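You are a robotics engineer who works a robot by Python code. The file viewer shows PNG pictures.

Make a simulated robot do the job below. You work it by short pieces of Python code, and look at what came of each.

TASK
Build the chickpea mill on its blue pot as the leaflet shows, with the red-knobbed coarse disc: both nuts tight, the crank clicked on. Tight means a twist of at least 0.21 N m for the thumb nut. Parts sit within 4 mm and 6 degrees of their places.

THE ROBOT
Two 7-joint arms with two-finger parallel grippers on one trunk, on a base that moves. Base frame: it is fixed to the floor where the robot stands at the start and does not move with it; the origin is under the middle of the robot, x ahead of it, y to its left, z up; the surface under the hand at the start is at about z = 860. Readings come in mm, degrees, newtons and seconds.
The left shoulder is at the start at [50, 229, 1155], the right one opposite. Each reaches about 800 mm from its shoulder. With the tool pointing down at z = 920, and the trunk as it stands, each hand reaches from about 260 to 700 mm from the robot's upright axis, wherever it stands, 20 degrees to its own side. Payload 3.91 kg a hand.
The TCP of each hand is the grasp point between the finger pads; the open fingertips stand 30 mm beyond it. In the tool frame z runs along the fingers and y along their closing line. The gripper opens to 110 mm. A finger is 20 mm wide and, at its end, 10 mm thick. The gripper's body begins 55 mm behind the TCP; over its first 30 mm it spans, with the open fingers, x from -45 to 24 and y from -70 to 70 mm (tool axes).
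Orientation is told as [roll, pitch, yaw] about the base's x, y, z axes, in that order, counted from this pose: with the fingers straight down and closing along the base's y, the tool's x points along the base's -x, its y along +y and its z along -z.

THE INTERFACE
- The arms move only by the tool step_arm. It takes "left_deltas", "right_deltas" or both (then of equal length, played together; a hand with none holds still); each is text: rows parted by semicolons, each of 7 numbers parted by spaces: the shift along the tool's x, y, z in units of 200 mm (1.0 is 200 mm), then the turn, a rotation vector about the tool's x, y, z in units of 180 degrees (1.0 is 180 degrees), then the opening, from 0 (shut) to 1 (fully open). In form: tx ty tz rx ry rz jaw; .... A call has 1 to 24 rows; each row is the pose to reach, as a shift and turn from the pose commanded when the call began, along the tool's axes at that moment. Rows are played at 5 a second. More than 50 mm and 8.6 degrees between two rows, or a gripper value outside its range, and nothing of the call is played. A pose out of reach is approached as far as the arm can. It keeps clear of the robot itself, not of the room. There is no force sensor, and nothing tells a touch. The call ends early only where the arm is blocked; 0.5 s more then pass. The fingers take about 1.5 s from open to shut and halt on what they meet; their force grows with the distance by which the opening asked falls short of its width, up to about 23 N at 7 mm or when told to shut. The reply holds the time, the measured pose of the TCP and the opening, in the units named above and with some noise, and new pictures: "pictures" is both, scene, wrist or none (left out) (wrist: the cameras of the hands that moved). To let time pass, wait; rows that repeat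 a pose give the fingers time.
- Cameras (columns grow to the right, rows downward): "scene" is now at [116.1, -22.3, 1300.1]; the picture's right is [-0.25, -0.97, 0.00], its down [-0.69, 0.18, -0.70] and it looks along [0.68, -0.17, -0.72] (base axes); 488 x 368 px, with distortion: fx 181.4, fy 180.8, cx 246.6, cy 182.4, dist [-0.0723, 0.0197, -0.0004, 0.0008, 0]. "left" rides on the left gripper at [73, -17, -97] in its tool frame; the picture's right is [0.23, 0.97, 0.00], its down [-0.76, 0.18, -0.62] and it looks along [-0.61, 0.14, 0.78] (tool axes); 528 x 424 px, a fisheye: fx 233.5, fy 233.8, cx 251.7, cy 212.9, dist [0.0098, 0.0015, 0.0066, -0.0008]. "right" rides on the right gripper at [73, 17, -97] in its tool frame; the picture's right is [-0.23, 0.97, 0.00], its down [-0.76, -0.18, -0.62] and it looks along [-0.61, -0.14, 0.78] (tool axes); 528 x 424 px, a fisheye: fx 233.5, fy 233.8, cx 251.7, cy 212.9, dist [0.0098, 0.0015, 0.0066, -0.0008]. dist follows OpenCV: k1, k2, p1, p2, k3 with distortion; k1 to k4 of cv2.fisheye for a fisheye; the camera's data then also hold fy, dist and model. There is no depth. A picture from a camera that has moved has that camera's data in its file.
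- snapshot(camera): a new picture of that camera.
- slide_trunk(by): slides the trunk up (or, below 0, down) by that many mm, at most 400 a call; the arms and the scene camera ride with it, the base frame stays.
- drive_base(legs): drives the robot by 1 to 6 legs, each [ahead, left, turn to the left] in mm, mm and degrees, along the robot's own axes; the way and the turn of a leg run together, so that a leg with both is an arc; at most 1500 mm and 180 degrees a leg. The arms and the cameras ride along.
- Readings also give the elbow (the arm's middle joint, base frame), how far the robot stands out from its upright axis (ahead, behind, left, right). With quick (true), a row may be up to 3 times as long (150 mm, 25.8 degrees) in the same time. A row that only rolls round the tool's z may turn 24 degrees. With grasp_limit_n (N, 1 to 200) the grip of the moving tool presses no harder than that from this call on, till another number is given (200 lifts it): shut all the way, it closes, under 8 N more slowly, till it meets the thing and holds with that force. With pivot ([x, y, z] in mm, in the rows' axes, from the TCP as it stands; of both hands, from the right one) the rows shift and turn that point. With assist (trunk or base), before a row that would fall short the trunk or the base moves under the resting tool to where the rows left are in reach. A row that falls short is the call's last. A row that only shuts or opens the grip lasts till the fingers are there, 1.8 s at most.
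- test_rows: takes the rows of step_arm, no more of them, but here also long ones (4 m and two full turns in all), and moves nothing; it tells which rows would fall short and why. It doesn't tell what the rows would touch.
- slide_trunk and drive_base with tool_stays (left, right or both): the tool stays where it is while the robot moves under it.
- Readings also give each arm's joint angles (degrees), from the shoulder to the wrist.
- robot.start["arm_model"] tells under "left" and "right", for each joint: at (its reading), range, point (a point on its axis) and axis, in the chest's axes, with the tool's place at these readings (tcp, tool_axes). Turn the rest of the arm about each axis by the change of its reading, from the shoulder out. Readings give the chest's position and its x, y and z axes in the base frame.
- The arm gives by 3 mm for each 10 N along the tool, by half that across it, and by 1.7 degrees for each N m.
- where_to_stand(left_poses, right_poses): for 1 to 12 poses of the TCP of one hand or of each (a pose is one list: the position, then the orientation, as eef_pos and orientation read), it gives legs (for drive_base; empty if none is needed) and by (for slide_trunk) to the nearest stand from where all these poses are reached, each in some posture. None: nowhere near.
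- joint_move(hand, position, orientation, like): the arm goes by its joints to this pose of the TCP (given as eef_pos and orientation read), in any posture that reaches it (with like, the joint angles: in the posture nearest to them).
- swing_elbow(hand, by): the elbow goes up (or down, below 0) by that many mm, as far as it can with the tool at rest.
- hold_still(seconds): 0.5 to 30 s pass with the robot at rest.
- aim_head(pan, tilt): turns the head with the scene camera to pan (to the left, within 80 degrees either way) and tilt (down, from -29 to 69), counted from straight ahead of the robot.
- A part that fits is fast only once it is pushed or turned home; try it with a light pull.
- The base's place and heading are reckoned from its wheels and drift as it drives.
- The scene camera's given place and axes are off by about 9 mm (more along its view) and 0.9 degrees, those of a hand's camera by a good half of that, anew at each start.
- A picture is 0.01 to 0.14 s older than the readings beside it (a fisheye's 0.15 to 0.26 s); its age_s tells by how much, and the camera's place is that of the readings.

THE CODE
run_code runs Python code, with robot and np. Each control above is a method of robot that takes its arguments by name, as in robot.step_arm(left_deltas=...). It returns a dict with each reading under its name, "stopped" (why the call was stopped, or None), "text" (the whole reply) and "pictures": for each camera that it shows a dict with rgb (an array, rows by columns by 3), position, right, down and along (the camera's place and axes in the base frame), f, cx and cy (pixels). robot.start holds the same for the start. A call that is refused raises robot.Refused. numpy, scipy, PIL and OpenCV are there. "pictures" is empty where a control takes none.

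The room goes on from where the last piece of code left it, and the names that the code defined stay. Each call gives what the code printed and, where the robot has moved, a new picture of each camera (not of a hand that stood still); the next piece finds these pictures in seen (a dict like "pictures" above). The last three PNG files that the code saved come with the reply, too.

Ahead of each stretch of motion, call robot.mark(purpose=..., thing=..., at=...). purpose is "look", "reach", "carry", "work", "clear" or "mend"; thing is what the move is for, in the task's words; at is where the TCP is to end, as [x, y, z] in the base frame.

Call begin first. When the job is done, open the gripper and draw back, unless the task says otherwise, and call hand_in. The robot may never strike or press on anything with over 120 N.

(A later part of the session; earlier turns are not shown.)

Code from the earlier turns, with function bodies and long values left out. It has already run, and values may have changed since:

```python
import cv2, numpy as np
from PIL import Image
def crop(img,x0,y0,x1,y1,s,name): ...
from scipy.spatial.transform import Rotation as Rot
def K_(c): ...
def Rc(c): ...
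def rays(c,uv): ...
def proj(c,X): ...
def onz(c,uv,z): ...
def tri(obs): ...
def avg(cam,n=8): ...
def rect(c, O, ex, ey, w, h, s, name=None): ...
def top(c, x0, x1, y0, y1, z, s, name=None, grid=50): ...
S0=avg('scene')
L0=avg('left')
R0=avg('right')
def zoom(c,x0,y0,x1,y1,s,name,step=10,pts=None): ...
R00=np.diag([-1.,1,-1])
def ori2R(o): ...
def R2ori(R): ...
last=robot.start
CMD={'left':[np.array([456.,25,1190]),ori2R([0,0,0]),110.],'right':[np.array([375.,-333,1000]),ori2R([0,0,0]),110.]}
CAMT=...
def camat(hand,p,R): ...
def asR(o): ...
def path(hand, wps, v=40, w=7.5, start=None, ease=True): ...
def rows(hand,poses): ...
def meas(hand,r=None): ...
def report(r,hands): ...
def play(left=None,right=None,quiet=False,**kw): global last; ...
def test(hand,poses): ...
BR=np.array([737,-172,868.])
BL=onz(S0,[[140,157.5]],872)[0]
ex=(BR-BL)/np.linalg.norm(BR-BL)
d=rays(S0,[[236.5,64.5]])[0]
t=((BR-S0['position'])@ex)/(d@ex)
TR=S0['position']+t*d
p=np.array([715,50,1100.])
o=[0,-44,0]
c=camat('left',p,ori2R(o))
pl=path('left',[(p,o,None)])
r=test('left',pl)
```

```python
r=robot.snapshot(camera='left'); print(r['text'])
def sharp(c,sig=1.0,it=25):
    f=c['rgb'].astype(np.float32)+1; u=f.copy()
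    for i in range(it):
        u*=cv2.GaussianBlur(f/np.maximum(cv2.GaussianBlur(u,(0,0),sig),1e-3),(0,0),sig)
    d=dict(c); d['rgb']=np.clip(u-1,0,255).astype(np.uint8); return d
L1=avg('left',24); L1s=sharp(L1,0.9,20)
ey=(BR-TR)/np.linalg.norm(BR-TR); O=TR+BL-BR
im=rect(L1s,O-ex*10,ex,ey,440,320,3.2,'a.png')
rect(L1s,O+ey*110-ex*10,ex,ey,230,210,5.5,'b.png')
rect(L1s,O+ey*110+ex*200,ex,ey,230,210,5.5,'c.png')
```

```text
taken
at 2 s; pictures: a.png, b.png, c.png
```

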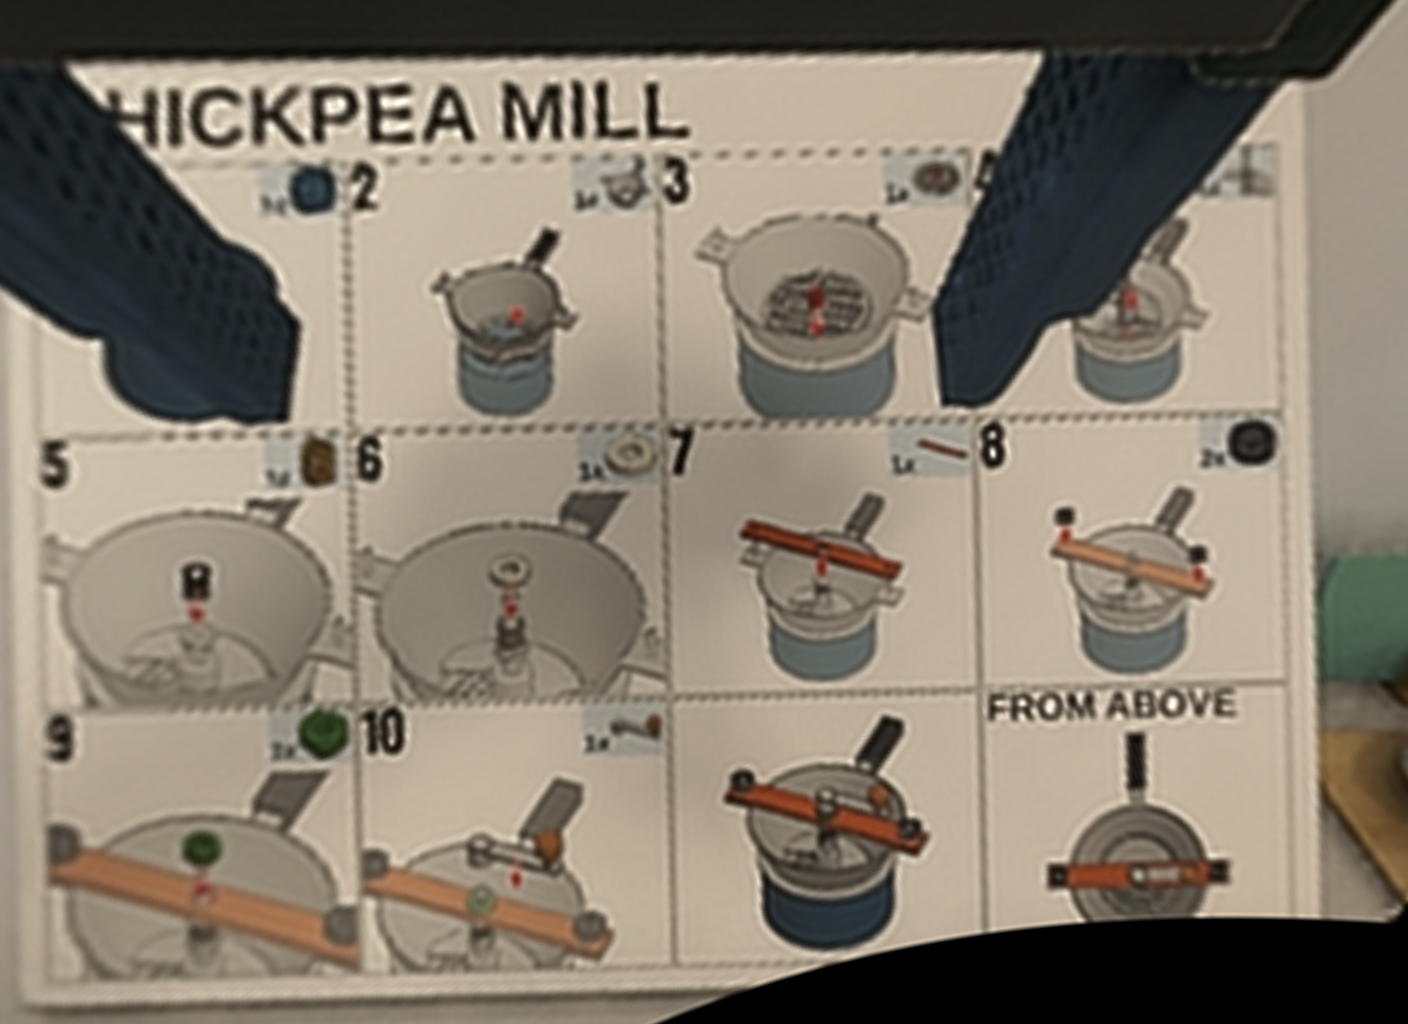

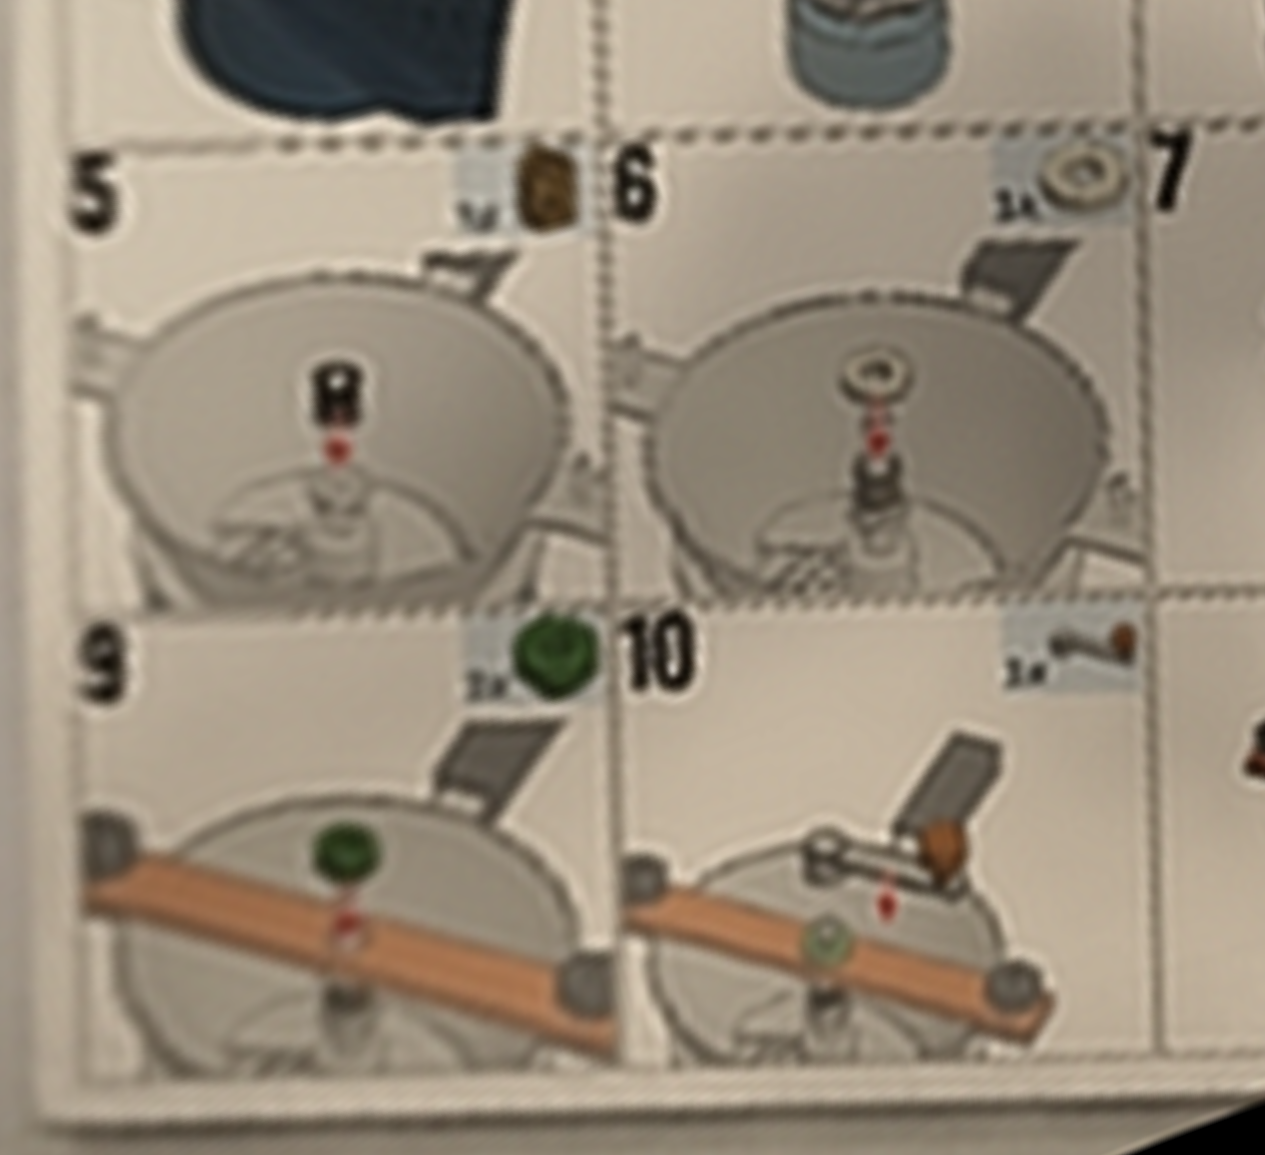

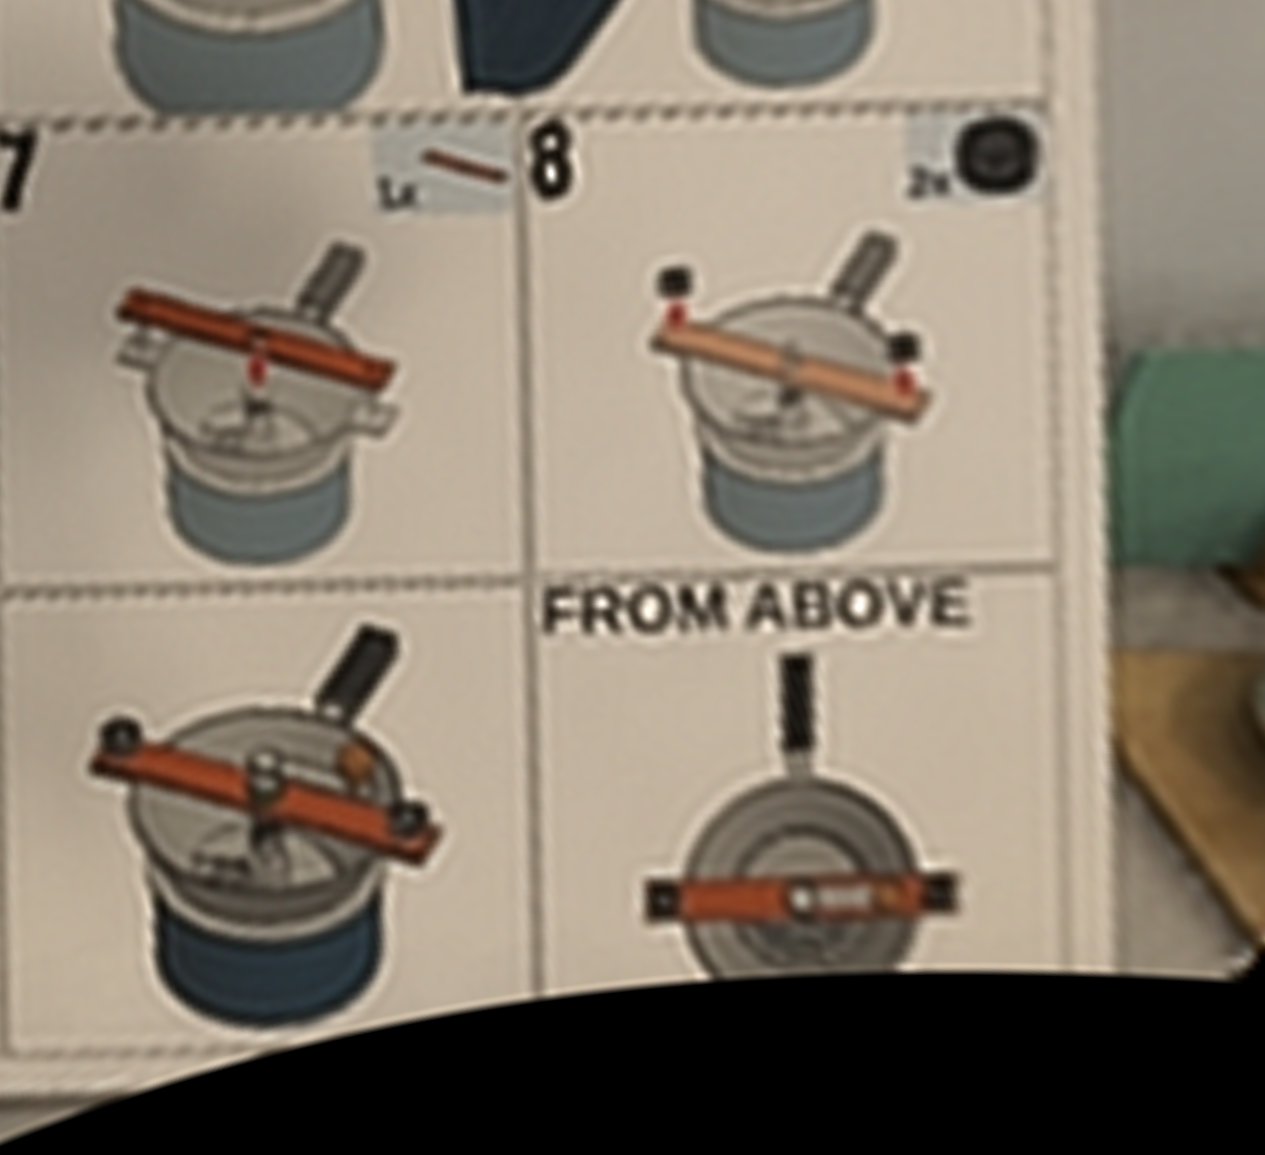

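```python
print(last['text'])
S1=avg('scene',24); S1s=sharp(S1,0.6,10)
zoom(S1s,245,95,385,185,9,'a.png')
zoom(S1s,120,150,210,230,10,'b.png')
zoom(sharp(L0,0.9,20),0,120,140,260,7,'c.png')
print(robot.where_to_stand(right_poses=[[510,130,1100,0,0,0],[730,-240,950,0,0,0],[680,-500,950,0,0,0],[450,-520,900,0,0,0]])['text'])
```

```text
clock: 1.9
left_eef_pos: [714.2, 46.0, 1101.2]
left_orientation: [0.1, -43.8, 0.0]
left_finger_gap: 110.2
left_joint angles: [103.9, 5.4, -101.5, 50.1, -106.0, 60.9, -128.1]
left_elbow: [353.1, 239.7, 1225.8]
right_eef_pos: [375.2, -332.5, 1000.0]
right_orientation: [-0.1, 0.0, 0.0]
right_finger_gap: 109.7
right_joint angles: [-27.5, 120.1, 21.1, 119.3, 109.5, -69.4, 38.3]
right_elbow: [142.9, -493.0, 1285.2]
left joints allow a turn about the tool's z of: [40.0, -310.0]
trunk travel left (down, up): [-375.0, 128.0]
robot x, y, heading: [1.3, -5.4, 0.3]
stands out: [743.0, 295.0, 308.0, 568.0]
chest position: [-0.0, -0.2, 1154.0]
chest axes: [[1.0, 0.0, 0.0001], [0.0, 1.0, 0.0], [-0.0001, 0.0, 1.0]]
head pan, tilt: [-14.5, 45.7]
legs: [[75.0, -75.0, 0.0], [0.0, 0.0, 30.0]]
by: 0.0
at 2 s; pictures: scene, a.png, b.png, c.png
```

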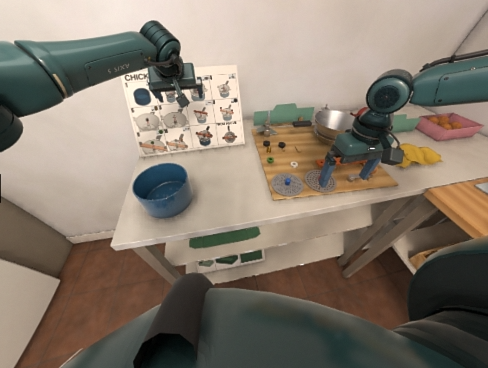

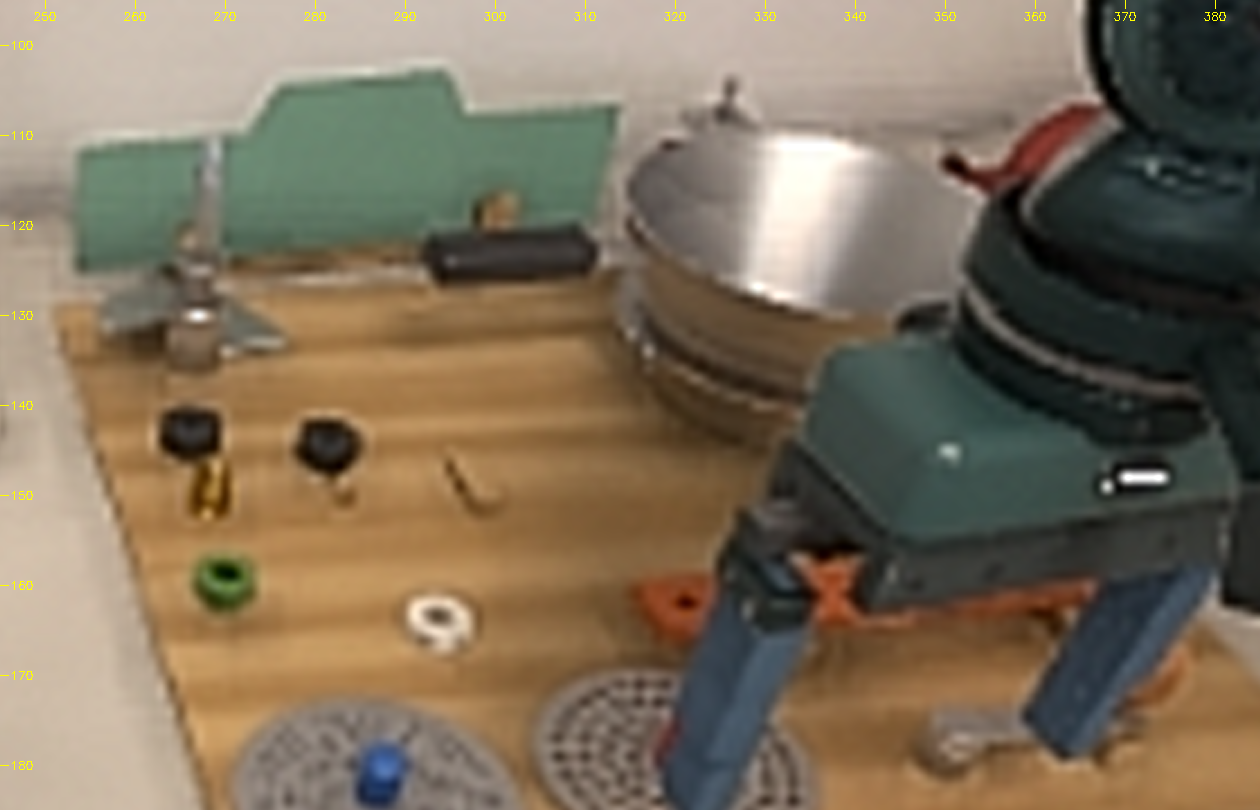

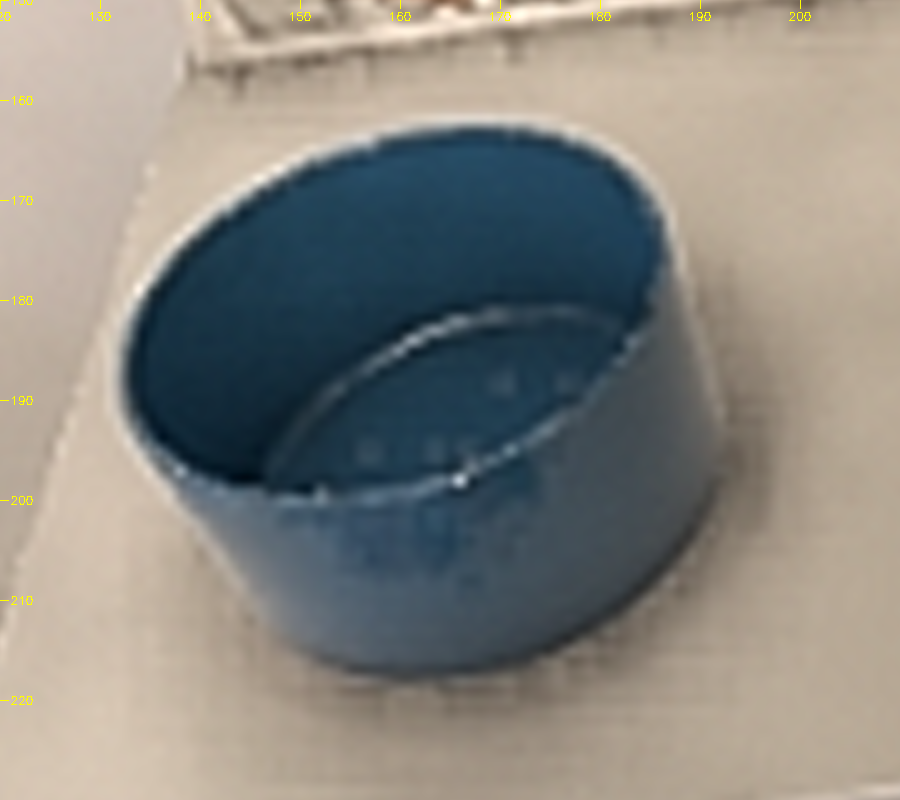

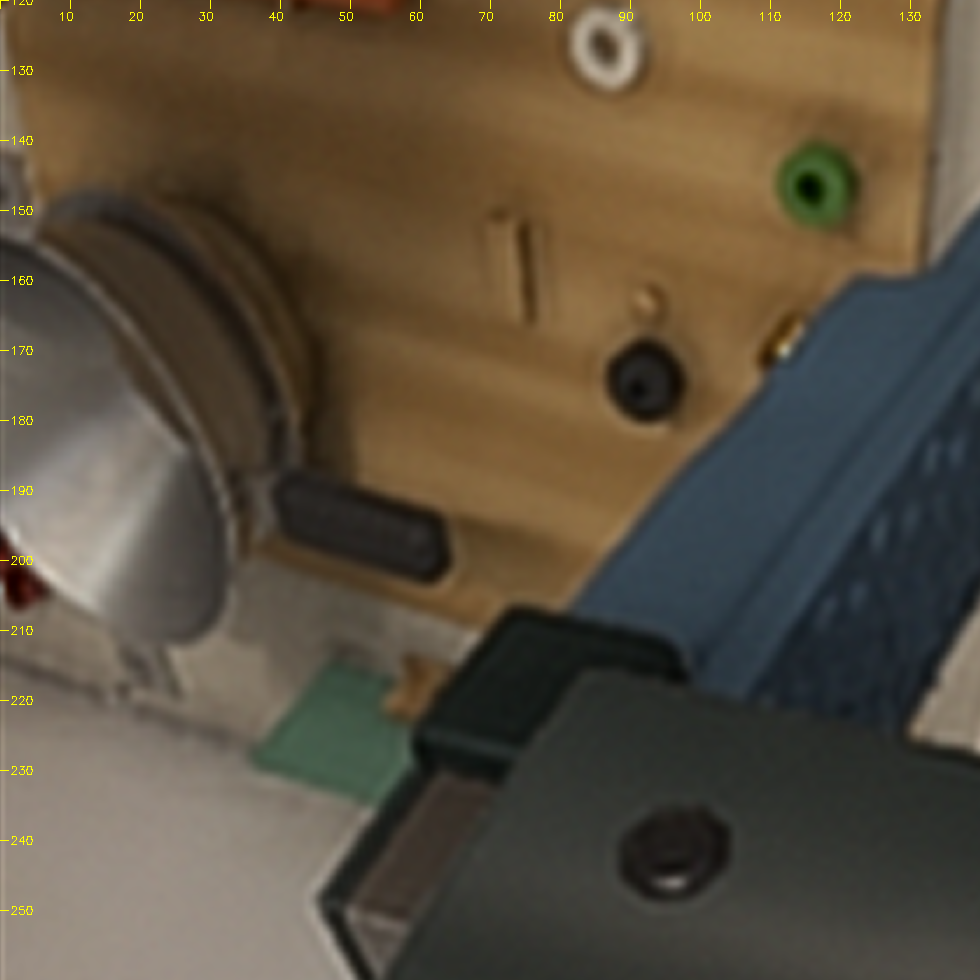

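```python
print(L1['position'])
from scipy.optimize import least_squares
AM=robot.start['arm_model']
def fk(hand,q):
    m=AM[hand]; R=np.eye(3); t=np.zeros(3); pts=[]
    for i in range(7):
        a=np.array(m['axis'][i]); a/=np.linalg.norm(a); p=np.array(m['point'][i])
        pts.append(R@p+t)
        Ri=Rot.from_rotvec(a*np.radians(q[i]-m['at'][i])).as_matrix()
        t=R@(p-Ri@p)+t; R=R@Ri
    return R@np.array(m['tcp'])+t, R@np.array(m['tool_axes']).T, pts
def ik(hand,p,R,q0,wc=0.02):
    rg=np.array(AM[hand]['range']); mid=rg.mean(1); hw=(rg[:,1]-rg[:,0])/2
    def f(q):
        a,B,_=fk(hand,q)
        return np.r_[a-p,Rot.from_matrix(B@R.T).as_rotvec()*300,wc*60*((q-mid)/hw)[:6]**3]
    s=least_squares(f,np.clip(q0,rg[:,0]+.1,rg[:,1]-.1),bounds=(rg[:,0],rg[:,1]))
    return s.x,np.linalg.norm(s.fun[:6]),np.minimum(s.x-rg[:,0],rg[:,1]-s.x)
print(fk('left',last['left_joint angles'])[0]+[0,0,1154])
print('rotor',onz(S1,[[266.5,134]],870),'nuts',onz(S1,[[266,143],[281.5,144.5]],880),'spring',onz(S1,[[268.3,151]],872),'collar',onz(S1,[[270,160]],878),'washer',onz(S1,[[294,164]],878))
print('handle',tri([(S1,[293.5,123.5]),(L0,[63,198.5])]),'stud',tri([(S1,[326.3,104]),(L0,[17.5,219])]))
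T={'pot':[510,130,1090],'potlow':[510,130,980],'rotor':[750,-265,960],'bowl':[650,-480,950],'crank':[445,-520,905],'disc':[465,-350,910],'washer':[555,-310,905],'bar':[520,-510,910]}
q0=np.array(last['right_joint angles'])
for b in [(75,-75,30),(110,-90,20),(140,-100,0),(60,-60,40),(90,-60,25)]:
    Rb=Rot.from_euler('z',b[2],degrees=True).as_matrix(); print(b)
    for k,p in T.items():
        pc=Rb.T@(np.array(p)-[b[0],b[1],1154]); q,e,mg=ik('right',pc,Rb.T@ori2R([0,0,20]),q0)
        print('  ',k,q.round(),round(e,1),mg[:6].min().round())
```

```text
[ 594.8   29.5 1120. ]
[ 714.6   46.2 1100. ]
rotor [[ 795.4 -290.   870. ]] nuts [[ 712.7 -258.6  880. ]
 [ 686.8 -316.7  880. ]] spring [[ 667.7 -253.6  872. ]] collar [[ 605.  -237.7  878. ]] washer [[ 561.7 -314.6  878. ]]
handle (array([ 705.6, -359. ,  952.2]), [7.7, 7.7]) stud (array([ 802.3, -561.3,  972.7]), [8.4, 8.4])
(75, -75, 30)
   pot [-66. 147.  81. 100. 110. -84.  76.] 72.7 0.0
   potlow [-66. 147.  66. 106. 106. -67.  76.] 81.8 0.0
   rotor [-53. 124.  27.  72. 121. -69.   9.] 0.0 13.0
   bowl [ -34.   73.   48.   85.   75. -102.   -8.] 0.0 13.0
   crank [ -55.   34.   75.  118.   67. -108.  -18.] 0.0 7.0
   disc [ 46. 120. -74. 137.  87. -59.  31.] 0.0 7.0
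   washer [ 20. 105. -42. 121.  92. -64.  33.] 0.0 23.0
   bar [ -50.   48.   68.  108.   68. -106.  -12.] 0.0 9.0
(110, -90, 20)
   pot [-66. 147.  84. 109. 110. -75.  75.] 149.1 0.0
   potlow [-66. 147.  70. 114. 105. -62.  76.] 158.1 0.0
   rotor [-62. 136.  38.  73. 120. -69.  14.] 0.0 4.0
   bowl [-12. 103.  -3.  91. 103. -75.   0.] 0.0 40.0
   crank [ -52.   43.   65.  125.   69. -107.   -9.] 0.0 8.0
   disc [ 22. 108. -45. 140.  84. -63.  42.] 0.0 4.0
   washer [-33. 113.  11. 123.  94. -59.  41.] 0.0 21.0
   bar [ -45.   57.   55.  114.   71. -103.   -3.] 0.0 12.0
(140, -100, 0)
   pot [-66. 147.  87. 121. 111. -63.  67.] 268.5 0.0
   potlow [-66. 147.  75. 124. 104. -53.  68.] 278.1 0.0
   rotor [-66. 147.  54.  82. 113. -64.  19.] 79.4 0.0
   bowl [-57. 132.  35.  83. 118. -65.  -2.] 0.0 9.0
   crank [ 10. 104. -31. 124.  90. -66.   8.] 0.0 20.0
   disc [-48. 128.  28. 133.  92. -55.  47.] 0.0 11.0
   washer [-61. 140.  42. 113. 101. -56.  40.] 0.0 5.0
   bar [-35. 113.  12. 111. 100. -60.   7.] 0.0 31.0
(60, -60, 40)
   pot [-58. 147.  70.  94. 116. -87.  76.] 0.0 0.0
   potlow [-66. 147.  61. 100. 108. -72.  79.] 2.8 0.0
   rotor [-31. 108.  10.  75. 111. -74.   8.] 0.0 35.0
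   bowl [ -43.   62.   70.   81.   65. -108.  -18.] 0.0 7.0
   crank [-16. 133. -96. 111.  42.  31.  67.] 0.0 14.0
   disc [ 47. 136. -88. 135.  92. -49.  19.] 0.0 9.0
   washer [ 47. 118. -75. 122.  95. -59.  25.] 0.0 22.0
   bar [ -54.   37.   81.  102.   64. -109.  -22.] 0.0 6.0
(90, -60, 25)
   pot [-66. 147.  83. 104. 110. -82.  75.] 92.5 0.0
   potlow [-66. 147.  68. 110. 106. -66.  76.] 101.5 0.0
   rotor [-57. 129.  31.  72. 121. -68.   8.] 0.0 9.0
   bowl [-27.  79.  36.  84.  79. -97.  -7.] 0.0 18.0
   crank [ -53.   39.   72.  117.   67. -108.  -18.] 0.0 7.0
   disc [ 42. 117. -68. 137.  87. -60.  30.] 0.0 7.0
   washer [  5. 102. -26. 121.  91. -67.  33.] 0.0 23.0
   bar [ -47.   52.   63.  107.   69. -105.  -12.] 0.0 10.0
at 2 s; pictures: none, as the robot has not moved
```

```python
import time
# fast analytic-ish sweep over the elbow's swivel
def rodr(a,t):
    Kx=np.array([[0,-a[2],a[1]],[a[2],0,-a[0]],[-a[1],a[0],0]]); return np.eye(3)+np.sin(t)*Kx+(1-np.cos(t))*Kx@Kx
AX={h:np.array([np.array(a)/np.linalg.norm(a) for a in AM[h]['axis']]) for h in AM}; PT={h:np.array(AM[h]['point']) for h in AM}
def fkj(hand,q):
    m=AM[hand]; R=np.eye(3); t=np.zeros(3); pts=[]; ax=[]
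    for i in range(7):
        a=AX[hand][i]; p=PT[hand][i]; pts.append(R@p+t); ax.append(R@a)
        Ri=rodr(a,np.radians(q[i]-m['at'][i])); t=R@(p-Ri@p)+t; R=R@Ri
    P=R@np.array(m['tcp'])+t; ax=np.array(ax); pts=np.array(pts)
    J=np.r_[np.cross(ax,P-pts).T,ax.T*300]*np.pi/180
    return P,R@np.array(m['tool_axes']).T,pts,J
def ik2(hand,p,R,q0,it=120):
    rg=np.array(AM[hand]['range']); mid=rg.mean(1); hw=(rg[:,1]-rg[:,0])/2; q=np.array(q0,float)
    for k in range(it):
        P,B,pts,J=fkj(hand,q); e=np.r_[p-P,Rot.from_matrix(R@B.T).as_rotvec()*300]
        Ji=J.T@np.linalg.inv(J@J.T+0.05*np.eye(6)); g=-8*((q-mid)/hw)**5; g[6]=0
        dq=Ji@e+(np.eye(7)-Ji@J)@g*(k<it-10); dq*=min(1,10/max(np.abs(dq).max(),1e-9)); q=q+dq; q[:6]=np.clip(q[:6],rg[:6,0],rg[:6,1])
    return q,np.linalg.norm(e),np.minimum(q-rg[:,0],rg[:,1]-q)[:6].min(),pts[3]
qA=np.array(last['right_joint angles']); qB=np.array([115.6,13.2,84.8,75.5,67.9,106.2,113.3]); qC=np.array([100,30,-85,80,67,-100,0.]); qD=np.array([60,60,-60,80,90,-90,0.])
T['rotor']=[785,-285,960]
for nm,qq in (('B',qB),('C',qC),('D',qD)):
    print(nm,fkj('right',qq)[0],fkj('right',qq)[2][3],R2ori(fkj('right',qq)[1]))
t0=time.time()
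for b in [(100,-60,30),(140,-40,10),(80,-40,45)]:
    Rb=Rot.from_euler('z',b[2],degrees=True).as_matrix(); print(b)
    for k,p in T.items():
        pc=Rb.T@(np.array(p)-[b[0],b[1],1154]); s=''
        for qq in (qA,qD):
            q,e,mg,el=ik2('right',pc,Rb.T@ori2R([0,0,20]),qq); s+=f' | {q.round()} e{e:.0f} m{mg:.0f} ez{el[2]:.0f}'
        print('  ',k,s)
print(time.time()-t0)
```

```text
B [ 338.4 -581.2  -21.3] [ 317.3 -319.2  130.1] [ 11.1   2.2 -23.6]
C [ 596.1 -209.9  -54.3] [ 323.9 -366.8   50.1] [-29.3  -2.6  46.1]
D [ 484.9 -377.1 -260.9] [ 202.2 -488.8  -76.3] [14.9 -0.8 16. ]
(100, -60, 30)
   pot  | [-64. 147.  78.  93. 115. -87.  79.] e107 m0 ez118 | [111.  20. -95.  90. 110. -92.  80.] e0 m23 ez106
   potlow  | [-66. 147.  68.  98. 107. -73.  82.] e121 m0 ez103 | [ 97.  21. -96.  95.  96. -86.  83.] e0 m29 ez35
   rotor  | [-53. 122.  26.  67. 121. -70.   3.] e0 m13 ez89 | [ 84.  69. -82.  67.  87. -91.   9.] e0 m24 ez-11
   bowl  | [ 41. 109. -61.  89. 106. -72.  -9.] e0 m38 ez71 | [ 46. 109. -64.  89. 104. -74.  -8.] e0 m38 ez63
   crank  | [ 47. 139. -96. 118. 107. -45. -19.] e0 m8 ez149 | [ 47. 139. -96. 118. 106. -45. -19.] e0 m8 ez147
   disc  | [ 42. 127. -76. 141.  87. -52.  28.] e0 m3 ez130 | [ 45. 126. -78. 141.  87. -54.  28.] e0 m3 ez122
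   washer  | [ 24. 111. -50. 126.  92. -59.  32.] e0 m18 ez93 | [ 37. 108. -59. 126.  90. -65.  33.] e0 m18 ez69
   bar  | [ 54. 128. -88. 109. 103. -57. -12.] e0 m19 ez104 | [ 55. 128. -89. 109. 103. -58. -12.] e0 m19 ez100
(140, -40, 10)
   pot  | [-63. 147.  83.  95. 116. -82.  79.] e257 m0 ez120 | [111.  -3. -91.  80. 111. -92.  73.] e0 m20 ez110
   potlow  | [-66. 147.  75. 101. 106. -71.  83.] e274 m0 ez105 | [ 97.  -3. -95.  84.  97. -86.  77.] e0 m20 ez36
   rotor  | [-66. 147.  39.  57. 129. -70.  -1.] e28 m0 ez94 | [ 88.  41. -88.  56.  88. -90.   6.] e0 m25 ez-6
   bowl  | [-38. 113.  16.  85. 112. -69.  -8.] e0 m28 ez88 | [ 74.  79. -73.  85.  87. -91.  -5.] e0 m24 ez-16
   crank  | [ 42. 119. -73. 119.  98. -57.  -9.] e0 m25 ez104 | [ 46. 119. -75. 119.  96. -59.  -9.] e0 m25 ez95
   disc  | [  8. 107. -30. 137.  86. -63.  33.] e0 m7 ez81 | [ 36.  99. -53. 137.  83. -73.  32.] e0 m7 ez35
   washer  | [-40. 120.  16. 121.  97. -55.  34.] e0 m23 ez110 | [ 65.  77. -74. 121.  81. -85.  33.] e0 m23 ez-32
   bar  | [ 28. 108. -53. 108.  99. -63.  -6.] e0 m36 ez78 | [ 40. 106. -61. 108.  96. -67.  -5.] e0 m36 ez59
(80, -40, 45)
   pot  | [-45. 140.  56. 106. 122. -80.  79.] e0 m7 ez168 | [114.  45. -97. 106. 109. -95.  86.] e0 m20 ez93
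   potlow  | [-54. 142.  48. 111. 111. -65.  83.] e0 m5 ez137 | [ 97.  47. -95. 111.  94. -88.  89.] e0 m27 ez25
   rotor  | [ 11.  99. -25.  70. 103. -81.   2.] e0 m34 ez41 | [ 45.  94. -50.  70.  94. -87.   3.] e0 m28 ez12
   bowl  | [ 67. 125. -89.  82. 106. -74. -20.] e0 m22 ez64 | [ 67. 125. -89.  82. 106. -74. -20.] e0 m22 ez63
   crank  | [  46.  147. -115.  107.  128.  -38.  -44.] e5 m0 ez168 | [  46.  147. -115.  107.  128.  -38.  -44.] e5 m0 ez168
   disc  | [ 28. 145. -95. 136. 106. -26.   3.] e0 m2 ez214 | [ 28. 145. -95. 136. 105. -26.   3.] e0 m2 ez213
   washer  | [ 46. 131. -85. 125.  98. -51.  18.] e0 m16 ez130 | [ 48. 130. -86. 125.  97. -52.  18.] e0 m17 ez124
   bar  | [  57.  142. -105.  100.  114.  -53.  -29.] e0 m5 ez121 | [  57.  142. -105.  100.  114.  -53.  -29.] e0 m5 ez121
2.3748433589935303
at 2 s; pictures: none, as the robot has not moved
```

```python
print('left counter',onz(L0,[[436,298],[478,262],[520,200]],900), onz(L0,[[436,90],[400,160]],0))
B=(120,-50,15); Rb=Rot.from_euler('z',B[2],degrees=True).as_matrix()
pw=np.array([385,372,1100.]); Rw=ori2R([0,-58,-62])
pl_=Rb.T@(pw-[B[0],B[1],0]); Rl_=Rb.T@Rw; print(pl_,R2ori(Rl_))
c=camat('left',pw,Rw); print(c['position'],proj(c,[[510,130,1060],[510,130,1130],[510,130,860],[510,30,1050],[510,230,1050]]))
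pl=path('left',[(pl_,Rl_,None)],v=45,w=8)
print(len(pl)); test('left',pl)
print(ik2('left',pl_-[0,0,1154],Rl_,last['left_joint angles']))
```

```text
left counter [[ 981.5 1027.   900. ]
 [ 724.6 1069.1  900. ]
 [ 410.5  990.2  900. ]] [[ 155.5 1146.7    0. ]
 [ 702.7 1124.7    0. ]]
[ 365.2  339.  1100. ] [ -0. -58. -77.]
[ 313.2  470.8 1089.5] [[234.8 167.4]
 [226.9 208.2]
 [257.4  63. ]
 [211.2 161.2]
 [274.2 162.9]]
11
left hand would fall short: row 6, 7, 8, 9, 10, 11 (row 6: joint 7 at its end (1 is at the shoulder); short by 6.0 mm and 1.0 degrees; another posture of the arm reaches the last pose; with assist the robot looks for a place from which the rows are in reach)
(array([  78.8,   96.8,  -71.3,  108.5,  -32.8,   72.9, -250.2]), np.float64(2.0358702107973952e-13), np.float64(35.493762601999464), array([ 33.7, 539. ,   9.8]))
at 2 s; pictures: scene
```

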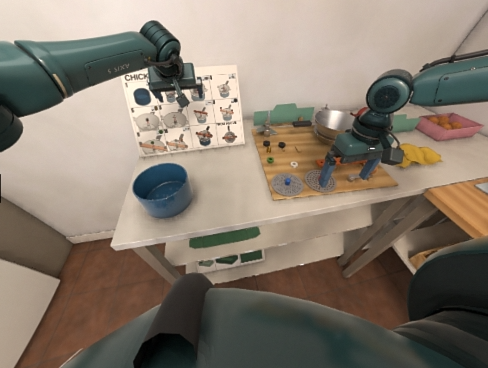

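```python
def Rfrom(z,xhint):
    z=np.array(z,float); z/=np.linalg.norm(z); x=np.array(xhint,float); x-=z*(x@z); x/=np.linalg.norm(x)
    return np.array([x,np.cross(z,x),z]).T
for yaw,el,roll in ((-60,-8,0),(-60,-15,30),(-60,-20,60),(-60,-20,-60),(-50,-25,90),(-50,-25,-90)):
    zt=[np.cos(np.radians(yaw))*np.cos(np.radians(el)),np.sin(np.radians(yaw))*np.cos(np.radians(el)),np.sin(np.radians(el))]
    Rw=Rfrom(zt,[0,0,1])@Rot.from_euler('z',roll,degrees=True).as_matrix(); pw=np.array([385,365,1060.])
    pl_=Rb.T@(pw-[B[0],B[1],0]); Rl_=Rb.T@Rw
    c=camat('left',pw,Rw); print(yaw,el,roll,c['position'],proj(c,[[510,130,1060],[510,130,1130],[510,130,860],[510,30,1050],[510,230,1050]]).round().tolist())
    pl=path('left',[(pl_,Rl_,None)],v=45,w=8); print(len(pl)); test('left',pl)
    q=np.array(last['left_joint angles'])
    for p_,R_,g_ in pl: q,e,mg,el_=ik2('left',p_-[0,0,1154],R_,q,30)
    print(q,e,mg,el_)
```

```text
-60 -8 0 [ 356.8  447.9 1145.8] [[264.0, 81.0], [276.0, 37.0], [237.0, 182.0], [288.0, 82.0], [220.0, 98.0]]
19
every row is in reach
[  52.2   99.3  -69.6  107.1   -0.1   65.  -106.2] 1.6227202064163014e-13 36.91331794765273 [ 29.5 537.9  24.8]
-60 -15 30 [ 328.6  419.2 1154.4] [[244.0, 59.0], [228.0, 14.0], [275.0, 158.0], [271.0, 44.0], [209.0, 100.0]]
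16
every row is in reach
[  56.    99.9  -69.   108.5   -8.8   63.3 -128. ] 1.9954113526634545e-13 35.53660849454509 [ 24.9 537.5  25.7]
-60 -20 60 [ 300.8  401.4 1141.3] [[208.0, 60.0], [168.0, 32.0], [293.0, 129.0], [227.0, 30.0], [196.0, 116.0]]
12
every row is in reach
[  60.2  100.   -69.6  109.4  -15.7   62.9 -151.5] 2.5979712127727473e-13 34.5548839775163 [ 23.  537.5  23.6]
-60 -20 -60 [ 405.3  473.3 1113.6] [[313.0, 96.0], [360.0, 91.0], [202.0, 118.0], [318.0, 110.0], [286.0, 74.0]]
22
left hand would fall short: row 13, 14, 15, 16, 17, 18, 19, 20, 21, 22 (row 13: joint 5, 7 at its end (1 is at the shoulder); short by 21.0 mm and 8.0 degrees; another posture of the arm reaches the last pose; with assist the robot looks for a place from which the rows are in reach)
[ -18.    65.8   31.9  109.5  -44.8   77.7 -365.1] 4.085584658796986e-13 34.51874956104572 [  29.8  516.  -117.1]
-50 -25 90 [ 277.2  379.9 1116.4] [[181.0, 56.0], [130.0, 53.0], [300.0, 77.0], [187.0, 16.0], [193.0, 115.0]]
11
every row is in reach
[  66.3  104.8  -73.5  116.7  -22.7   52.5 -171.2] 1.407100647301046e-13 27.256025327699263 [ -3.4 533.5  29.8]
-50 -25 -90 [ 379.8  484.8 1085.6] [[311.0, 158.0], [351.0, 176.0], [207.0, 118.0], [303.0, 173.0], [309.0, 126.0]]
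18
left hand would fall short: row 12, 13, 14, 15, 16, 17, 18 (row 12: joint 3, 7 at its end (1 is at the shoulder); short by 25.0 mm and 8.0 degrees; another posture of the arm reaches the last pose; with assist the robot looks for a place from which the rows are in reach)
[  62.2  105.2  -70.3  116.8  -21.2   52.  -352.6] 3.7087412014999604e-13 27.219739550940204 [ -2.7 533.   35.5]
at 2 s; pictures: scene
```

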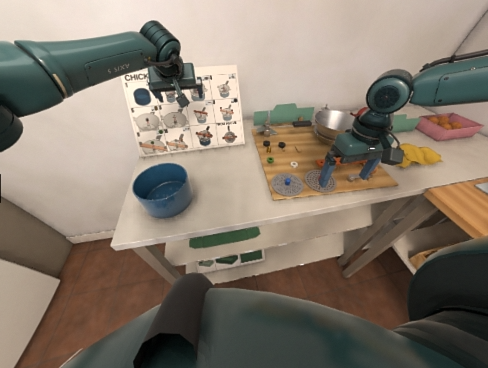

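```python
yaw,el,roll=-60,-6,10
zt=[np.cos(np.radians(yaw))*np.cos(np.radians(el)),np.sin(np.radians(yaw))*np.cos(np.radians(el)),np.sin(np.radians(el))]
Rw=Rfrom(zt,[0,0,1])@Rot.from_euler('z',roll,degrees=True).as_matrix(); pw=np.array([400,338,1050.])
pl_=Rb.T@(pw-[B[0],B[1],0]); Rl_=Rb.T@Rw
pl=path('left',[(pl_,Rl_,None)],v=45,w=8.3); r=test('left',pl)
assert 'every row' in r['text']
robot.mark(purpose='clear',thing='leaflet',at=list(pl_))
play(left=pl)
L2=avg('left',6)
print(last['text'])
```

```text
every row is in reach
left pos [ 370.1  301.7 1048.3] ori [-59.5  78.4  45.1] gap 110.2 err [-0.8 -0.6 -1.7] [-0.1 -0.1  0.1] j [  62.5   95.8  -80.7  110.1    0.    59.6 -117.4] t 6.0
clock: 6.0
left_eef_pos: [370.1, 301.7, 1048.3]
left_orientation: [-59.5, 78.4, 45.1]
left_finger_gap: 110.2
left_joint angles: [62.5, 95.8, -80.7, 110.1, 0.0, 59.6, -117.4]
left_elbow: [40.1, 540.5, 1163.7]
right_eef_pos: [375.4, -332.6, 999.7]
right_orientation: [-0.1, 0.0, 0.0]
right_finger_gap: 109.7
right_joint angles: [-27.5, 120.1, 21.1, 119.2, 109.5, -69.4, 38.3]
right_elbow: [142.9, -493.0, 1285.2]
left joints allow a turn about the tool's z of: [50.0, -290.0]
trunk travel left (down, up): [-375.0, 128.0]
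robot x, y, heading: [1.3, -5.4, 0.3]
stands out: [442.0, 295.0, 594.0, 568.0]
chest position: [0.4, -0.2, 1154.0]
chest axes: [[1.0, -0.0001, -0.0003], [0.0001, 1.0, 0.0], [0.0003, 0.0, 1.0]]
head pan, tilt: [-14.5, 45.7]
at 6 s; pictures: scene, left
```

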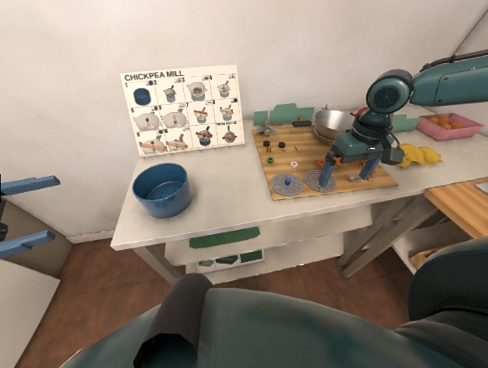

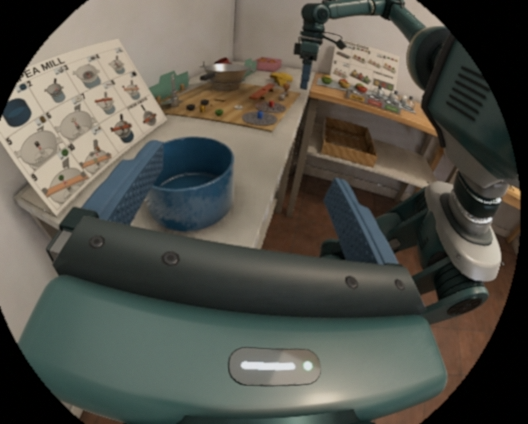

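```python
S2=avg('scene',8)
robot.mark(purpose='reach',thing='mill bowl',at=[568,-275,1000])
last=robot.drive_base(legs=[[112,-65,15]])
print(last['text'])
def sync(h):
    p,R=meas(h); CMD[h][0]=p; CMD[h][1]=R
sync('left'); sync('right')
S3=avg('scene',12); L3=avg('left',8); R3=avg('right',12)
zoom(R3,90,30,430,290,4,'a.png',20)
```

```text
clock: 7.5
left_eef_pos: [396.4, 340.2, 1049.4]
left_orientation: [-59.2, 78.5, 60.8]
left_finger_gap: 110.2
left_joint angles: [62.5, 95.7, -80.7, 110.1, -0.2, 59.6, -117.4]
left_elbow: [15.6, 479.5, 1163.1]
right_eef_pos: [570.1, -269.5, 1000.5]
right_orientation: [0.0, 0.0, 15.6]
right_finger_gap: 109.7
right_joint angles: [-27.5, 120.1, 21.1, 119.2, 109.5, -69.4, 38.3]
right_elbow: [388.1, -487.2, 1287.4]
trunk travel left (down, up): [-375.0, 128.0]
robot x, y, heading: [119.3, -48.3, 15.7]
stands out: [442.0, 295.0, 594.0, 568.0]
chest position: [120.8, -49.5, 1155.4]
chest axes: [[0.9634, 0.2681, -0.0003], [-0.2681, 0.9634, 0.0001], [0.0004, 0.0, 1.0]]
head pan, tilt: [-14.5, 45.7]
at 8 s; pictures: scene, right, left, a.png
```

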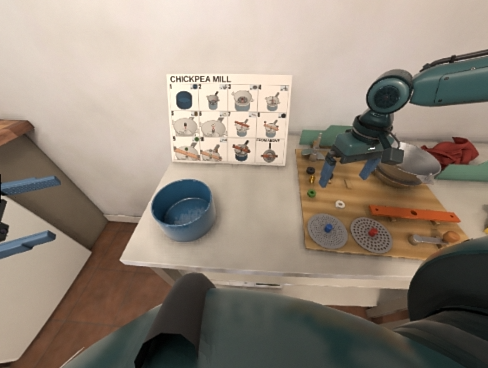

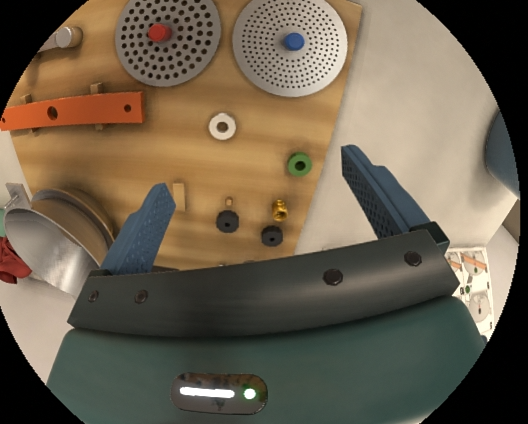

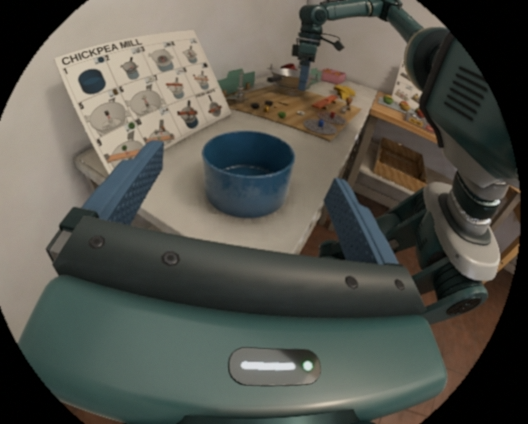

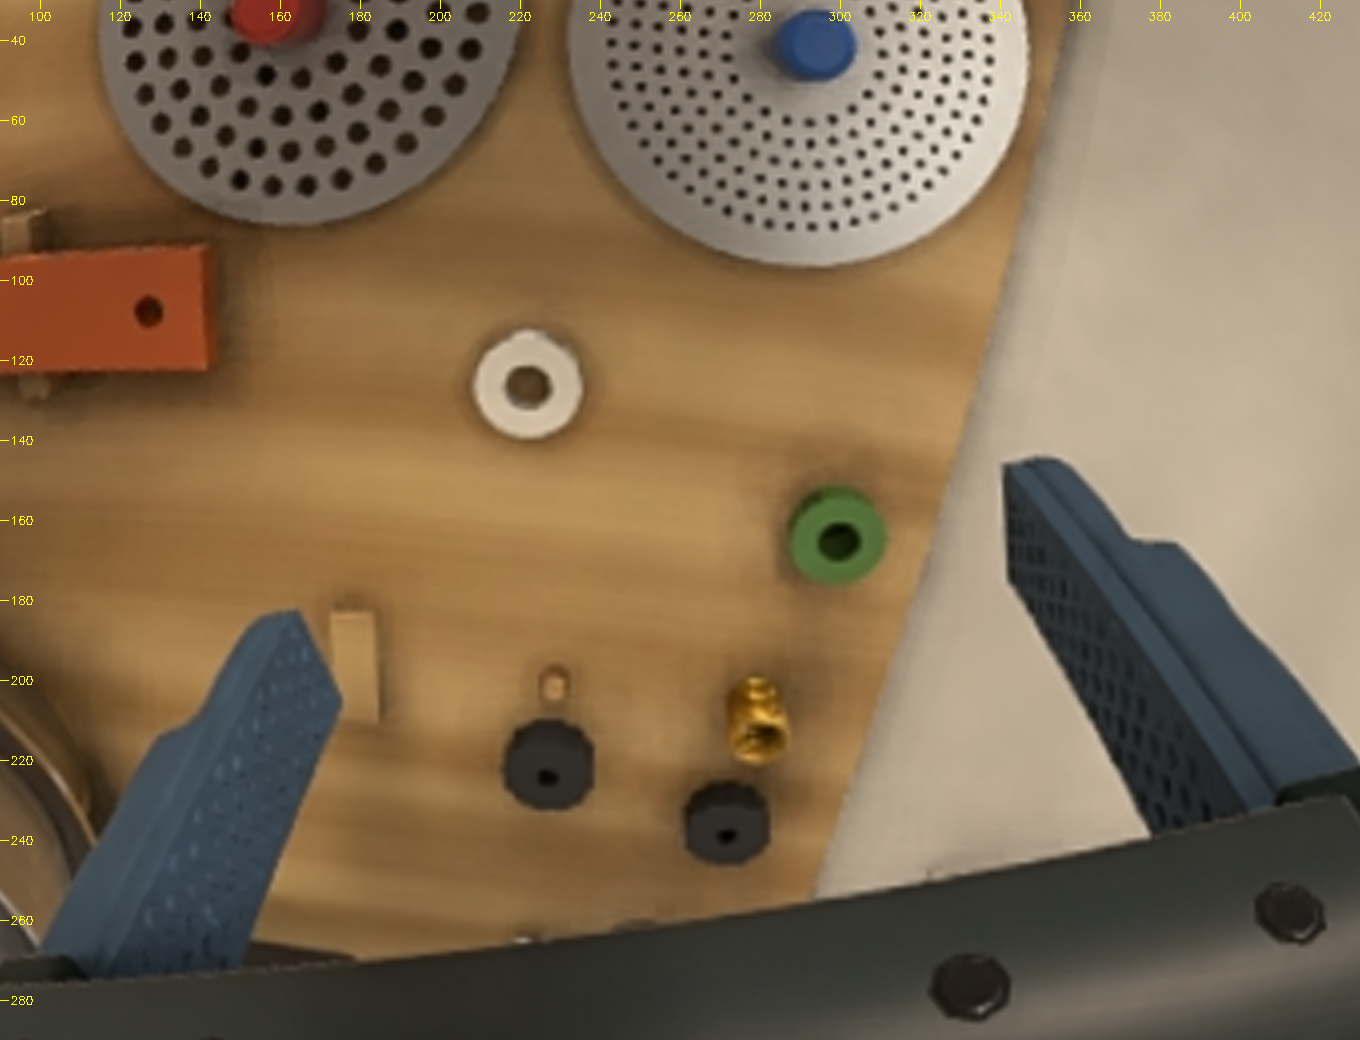

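```python
print(R3['position'],R3['right'],R3['down'],R3['along'])
def toolcam(hand,c0):
    c=dict(c0); t,M=CAMT[hand]; c['position']=t; c['right'],c['down'],c['along']=M.T; return c
TC=toolcam('right',R3)
tips=np.array([[10,54.85,30],[-10,54.85,30],[10,-54.85,30],[-10,-54.85,30]])
print(proj(TC,tips))
a=zoom(R3,325,135,405,215,8,None,10,proj(TC,tips)); b=zoom(R3,115,165,195,245,8,None,10,proj(TC,tips))
Image.fromarray(np.hstack([b,a])).save('a.png')
zoom(sharp(S3,0.6,10),290,120,480,265,7,'b.png')
zoom(R3,0,0,150,300,4,'c.png',20)
p,R=meas('right'); print(R.T@(R3['position']-p)); np.set_printoptions(precision=4); print(R.T@Rc(R3)); np.set_printoptions(precision=1)
```

```text
[ 495.8 -272.1 1096. ] [-0.  1.  0.] [0.8 0.  0.6] [ 0.6  0.  -0.8]
[[336.2 149.8]
 [337.3 177.6]
 [167.9 184.8]
 [179.5 208. ]]
[ 72.3  17.5 -95.5]
[[-0.2272 -0.7621 -0.6063]
 [ 0.9739 -0.1789 -0.14  ]
 [-0.0018 -0.6223  0.7828]]
at 8 s; pictures: a.png, b.png, c.png
```

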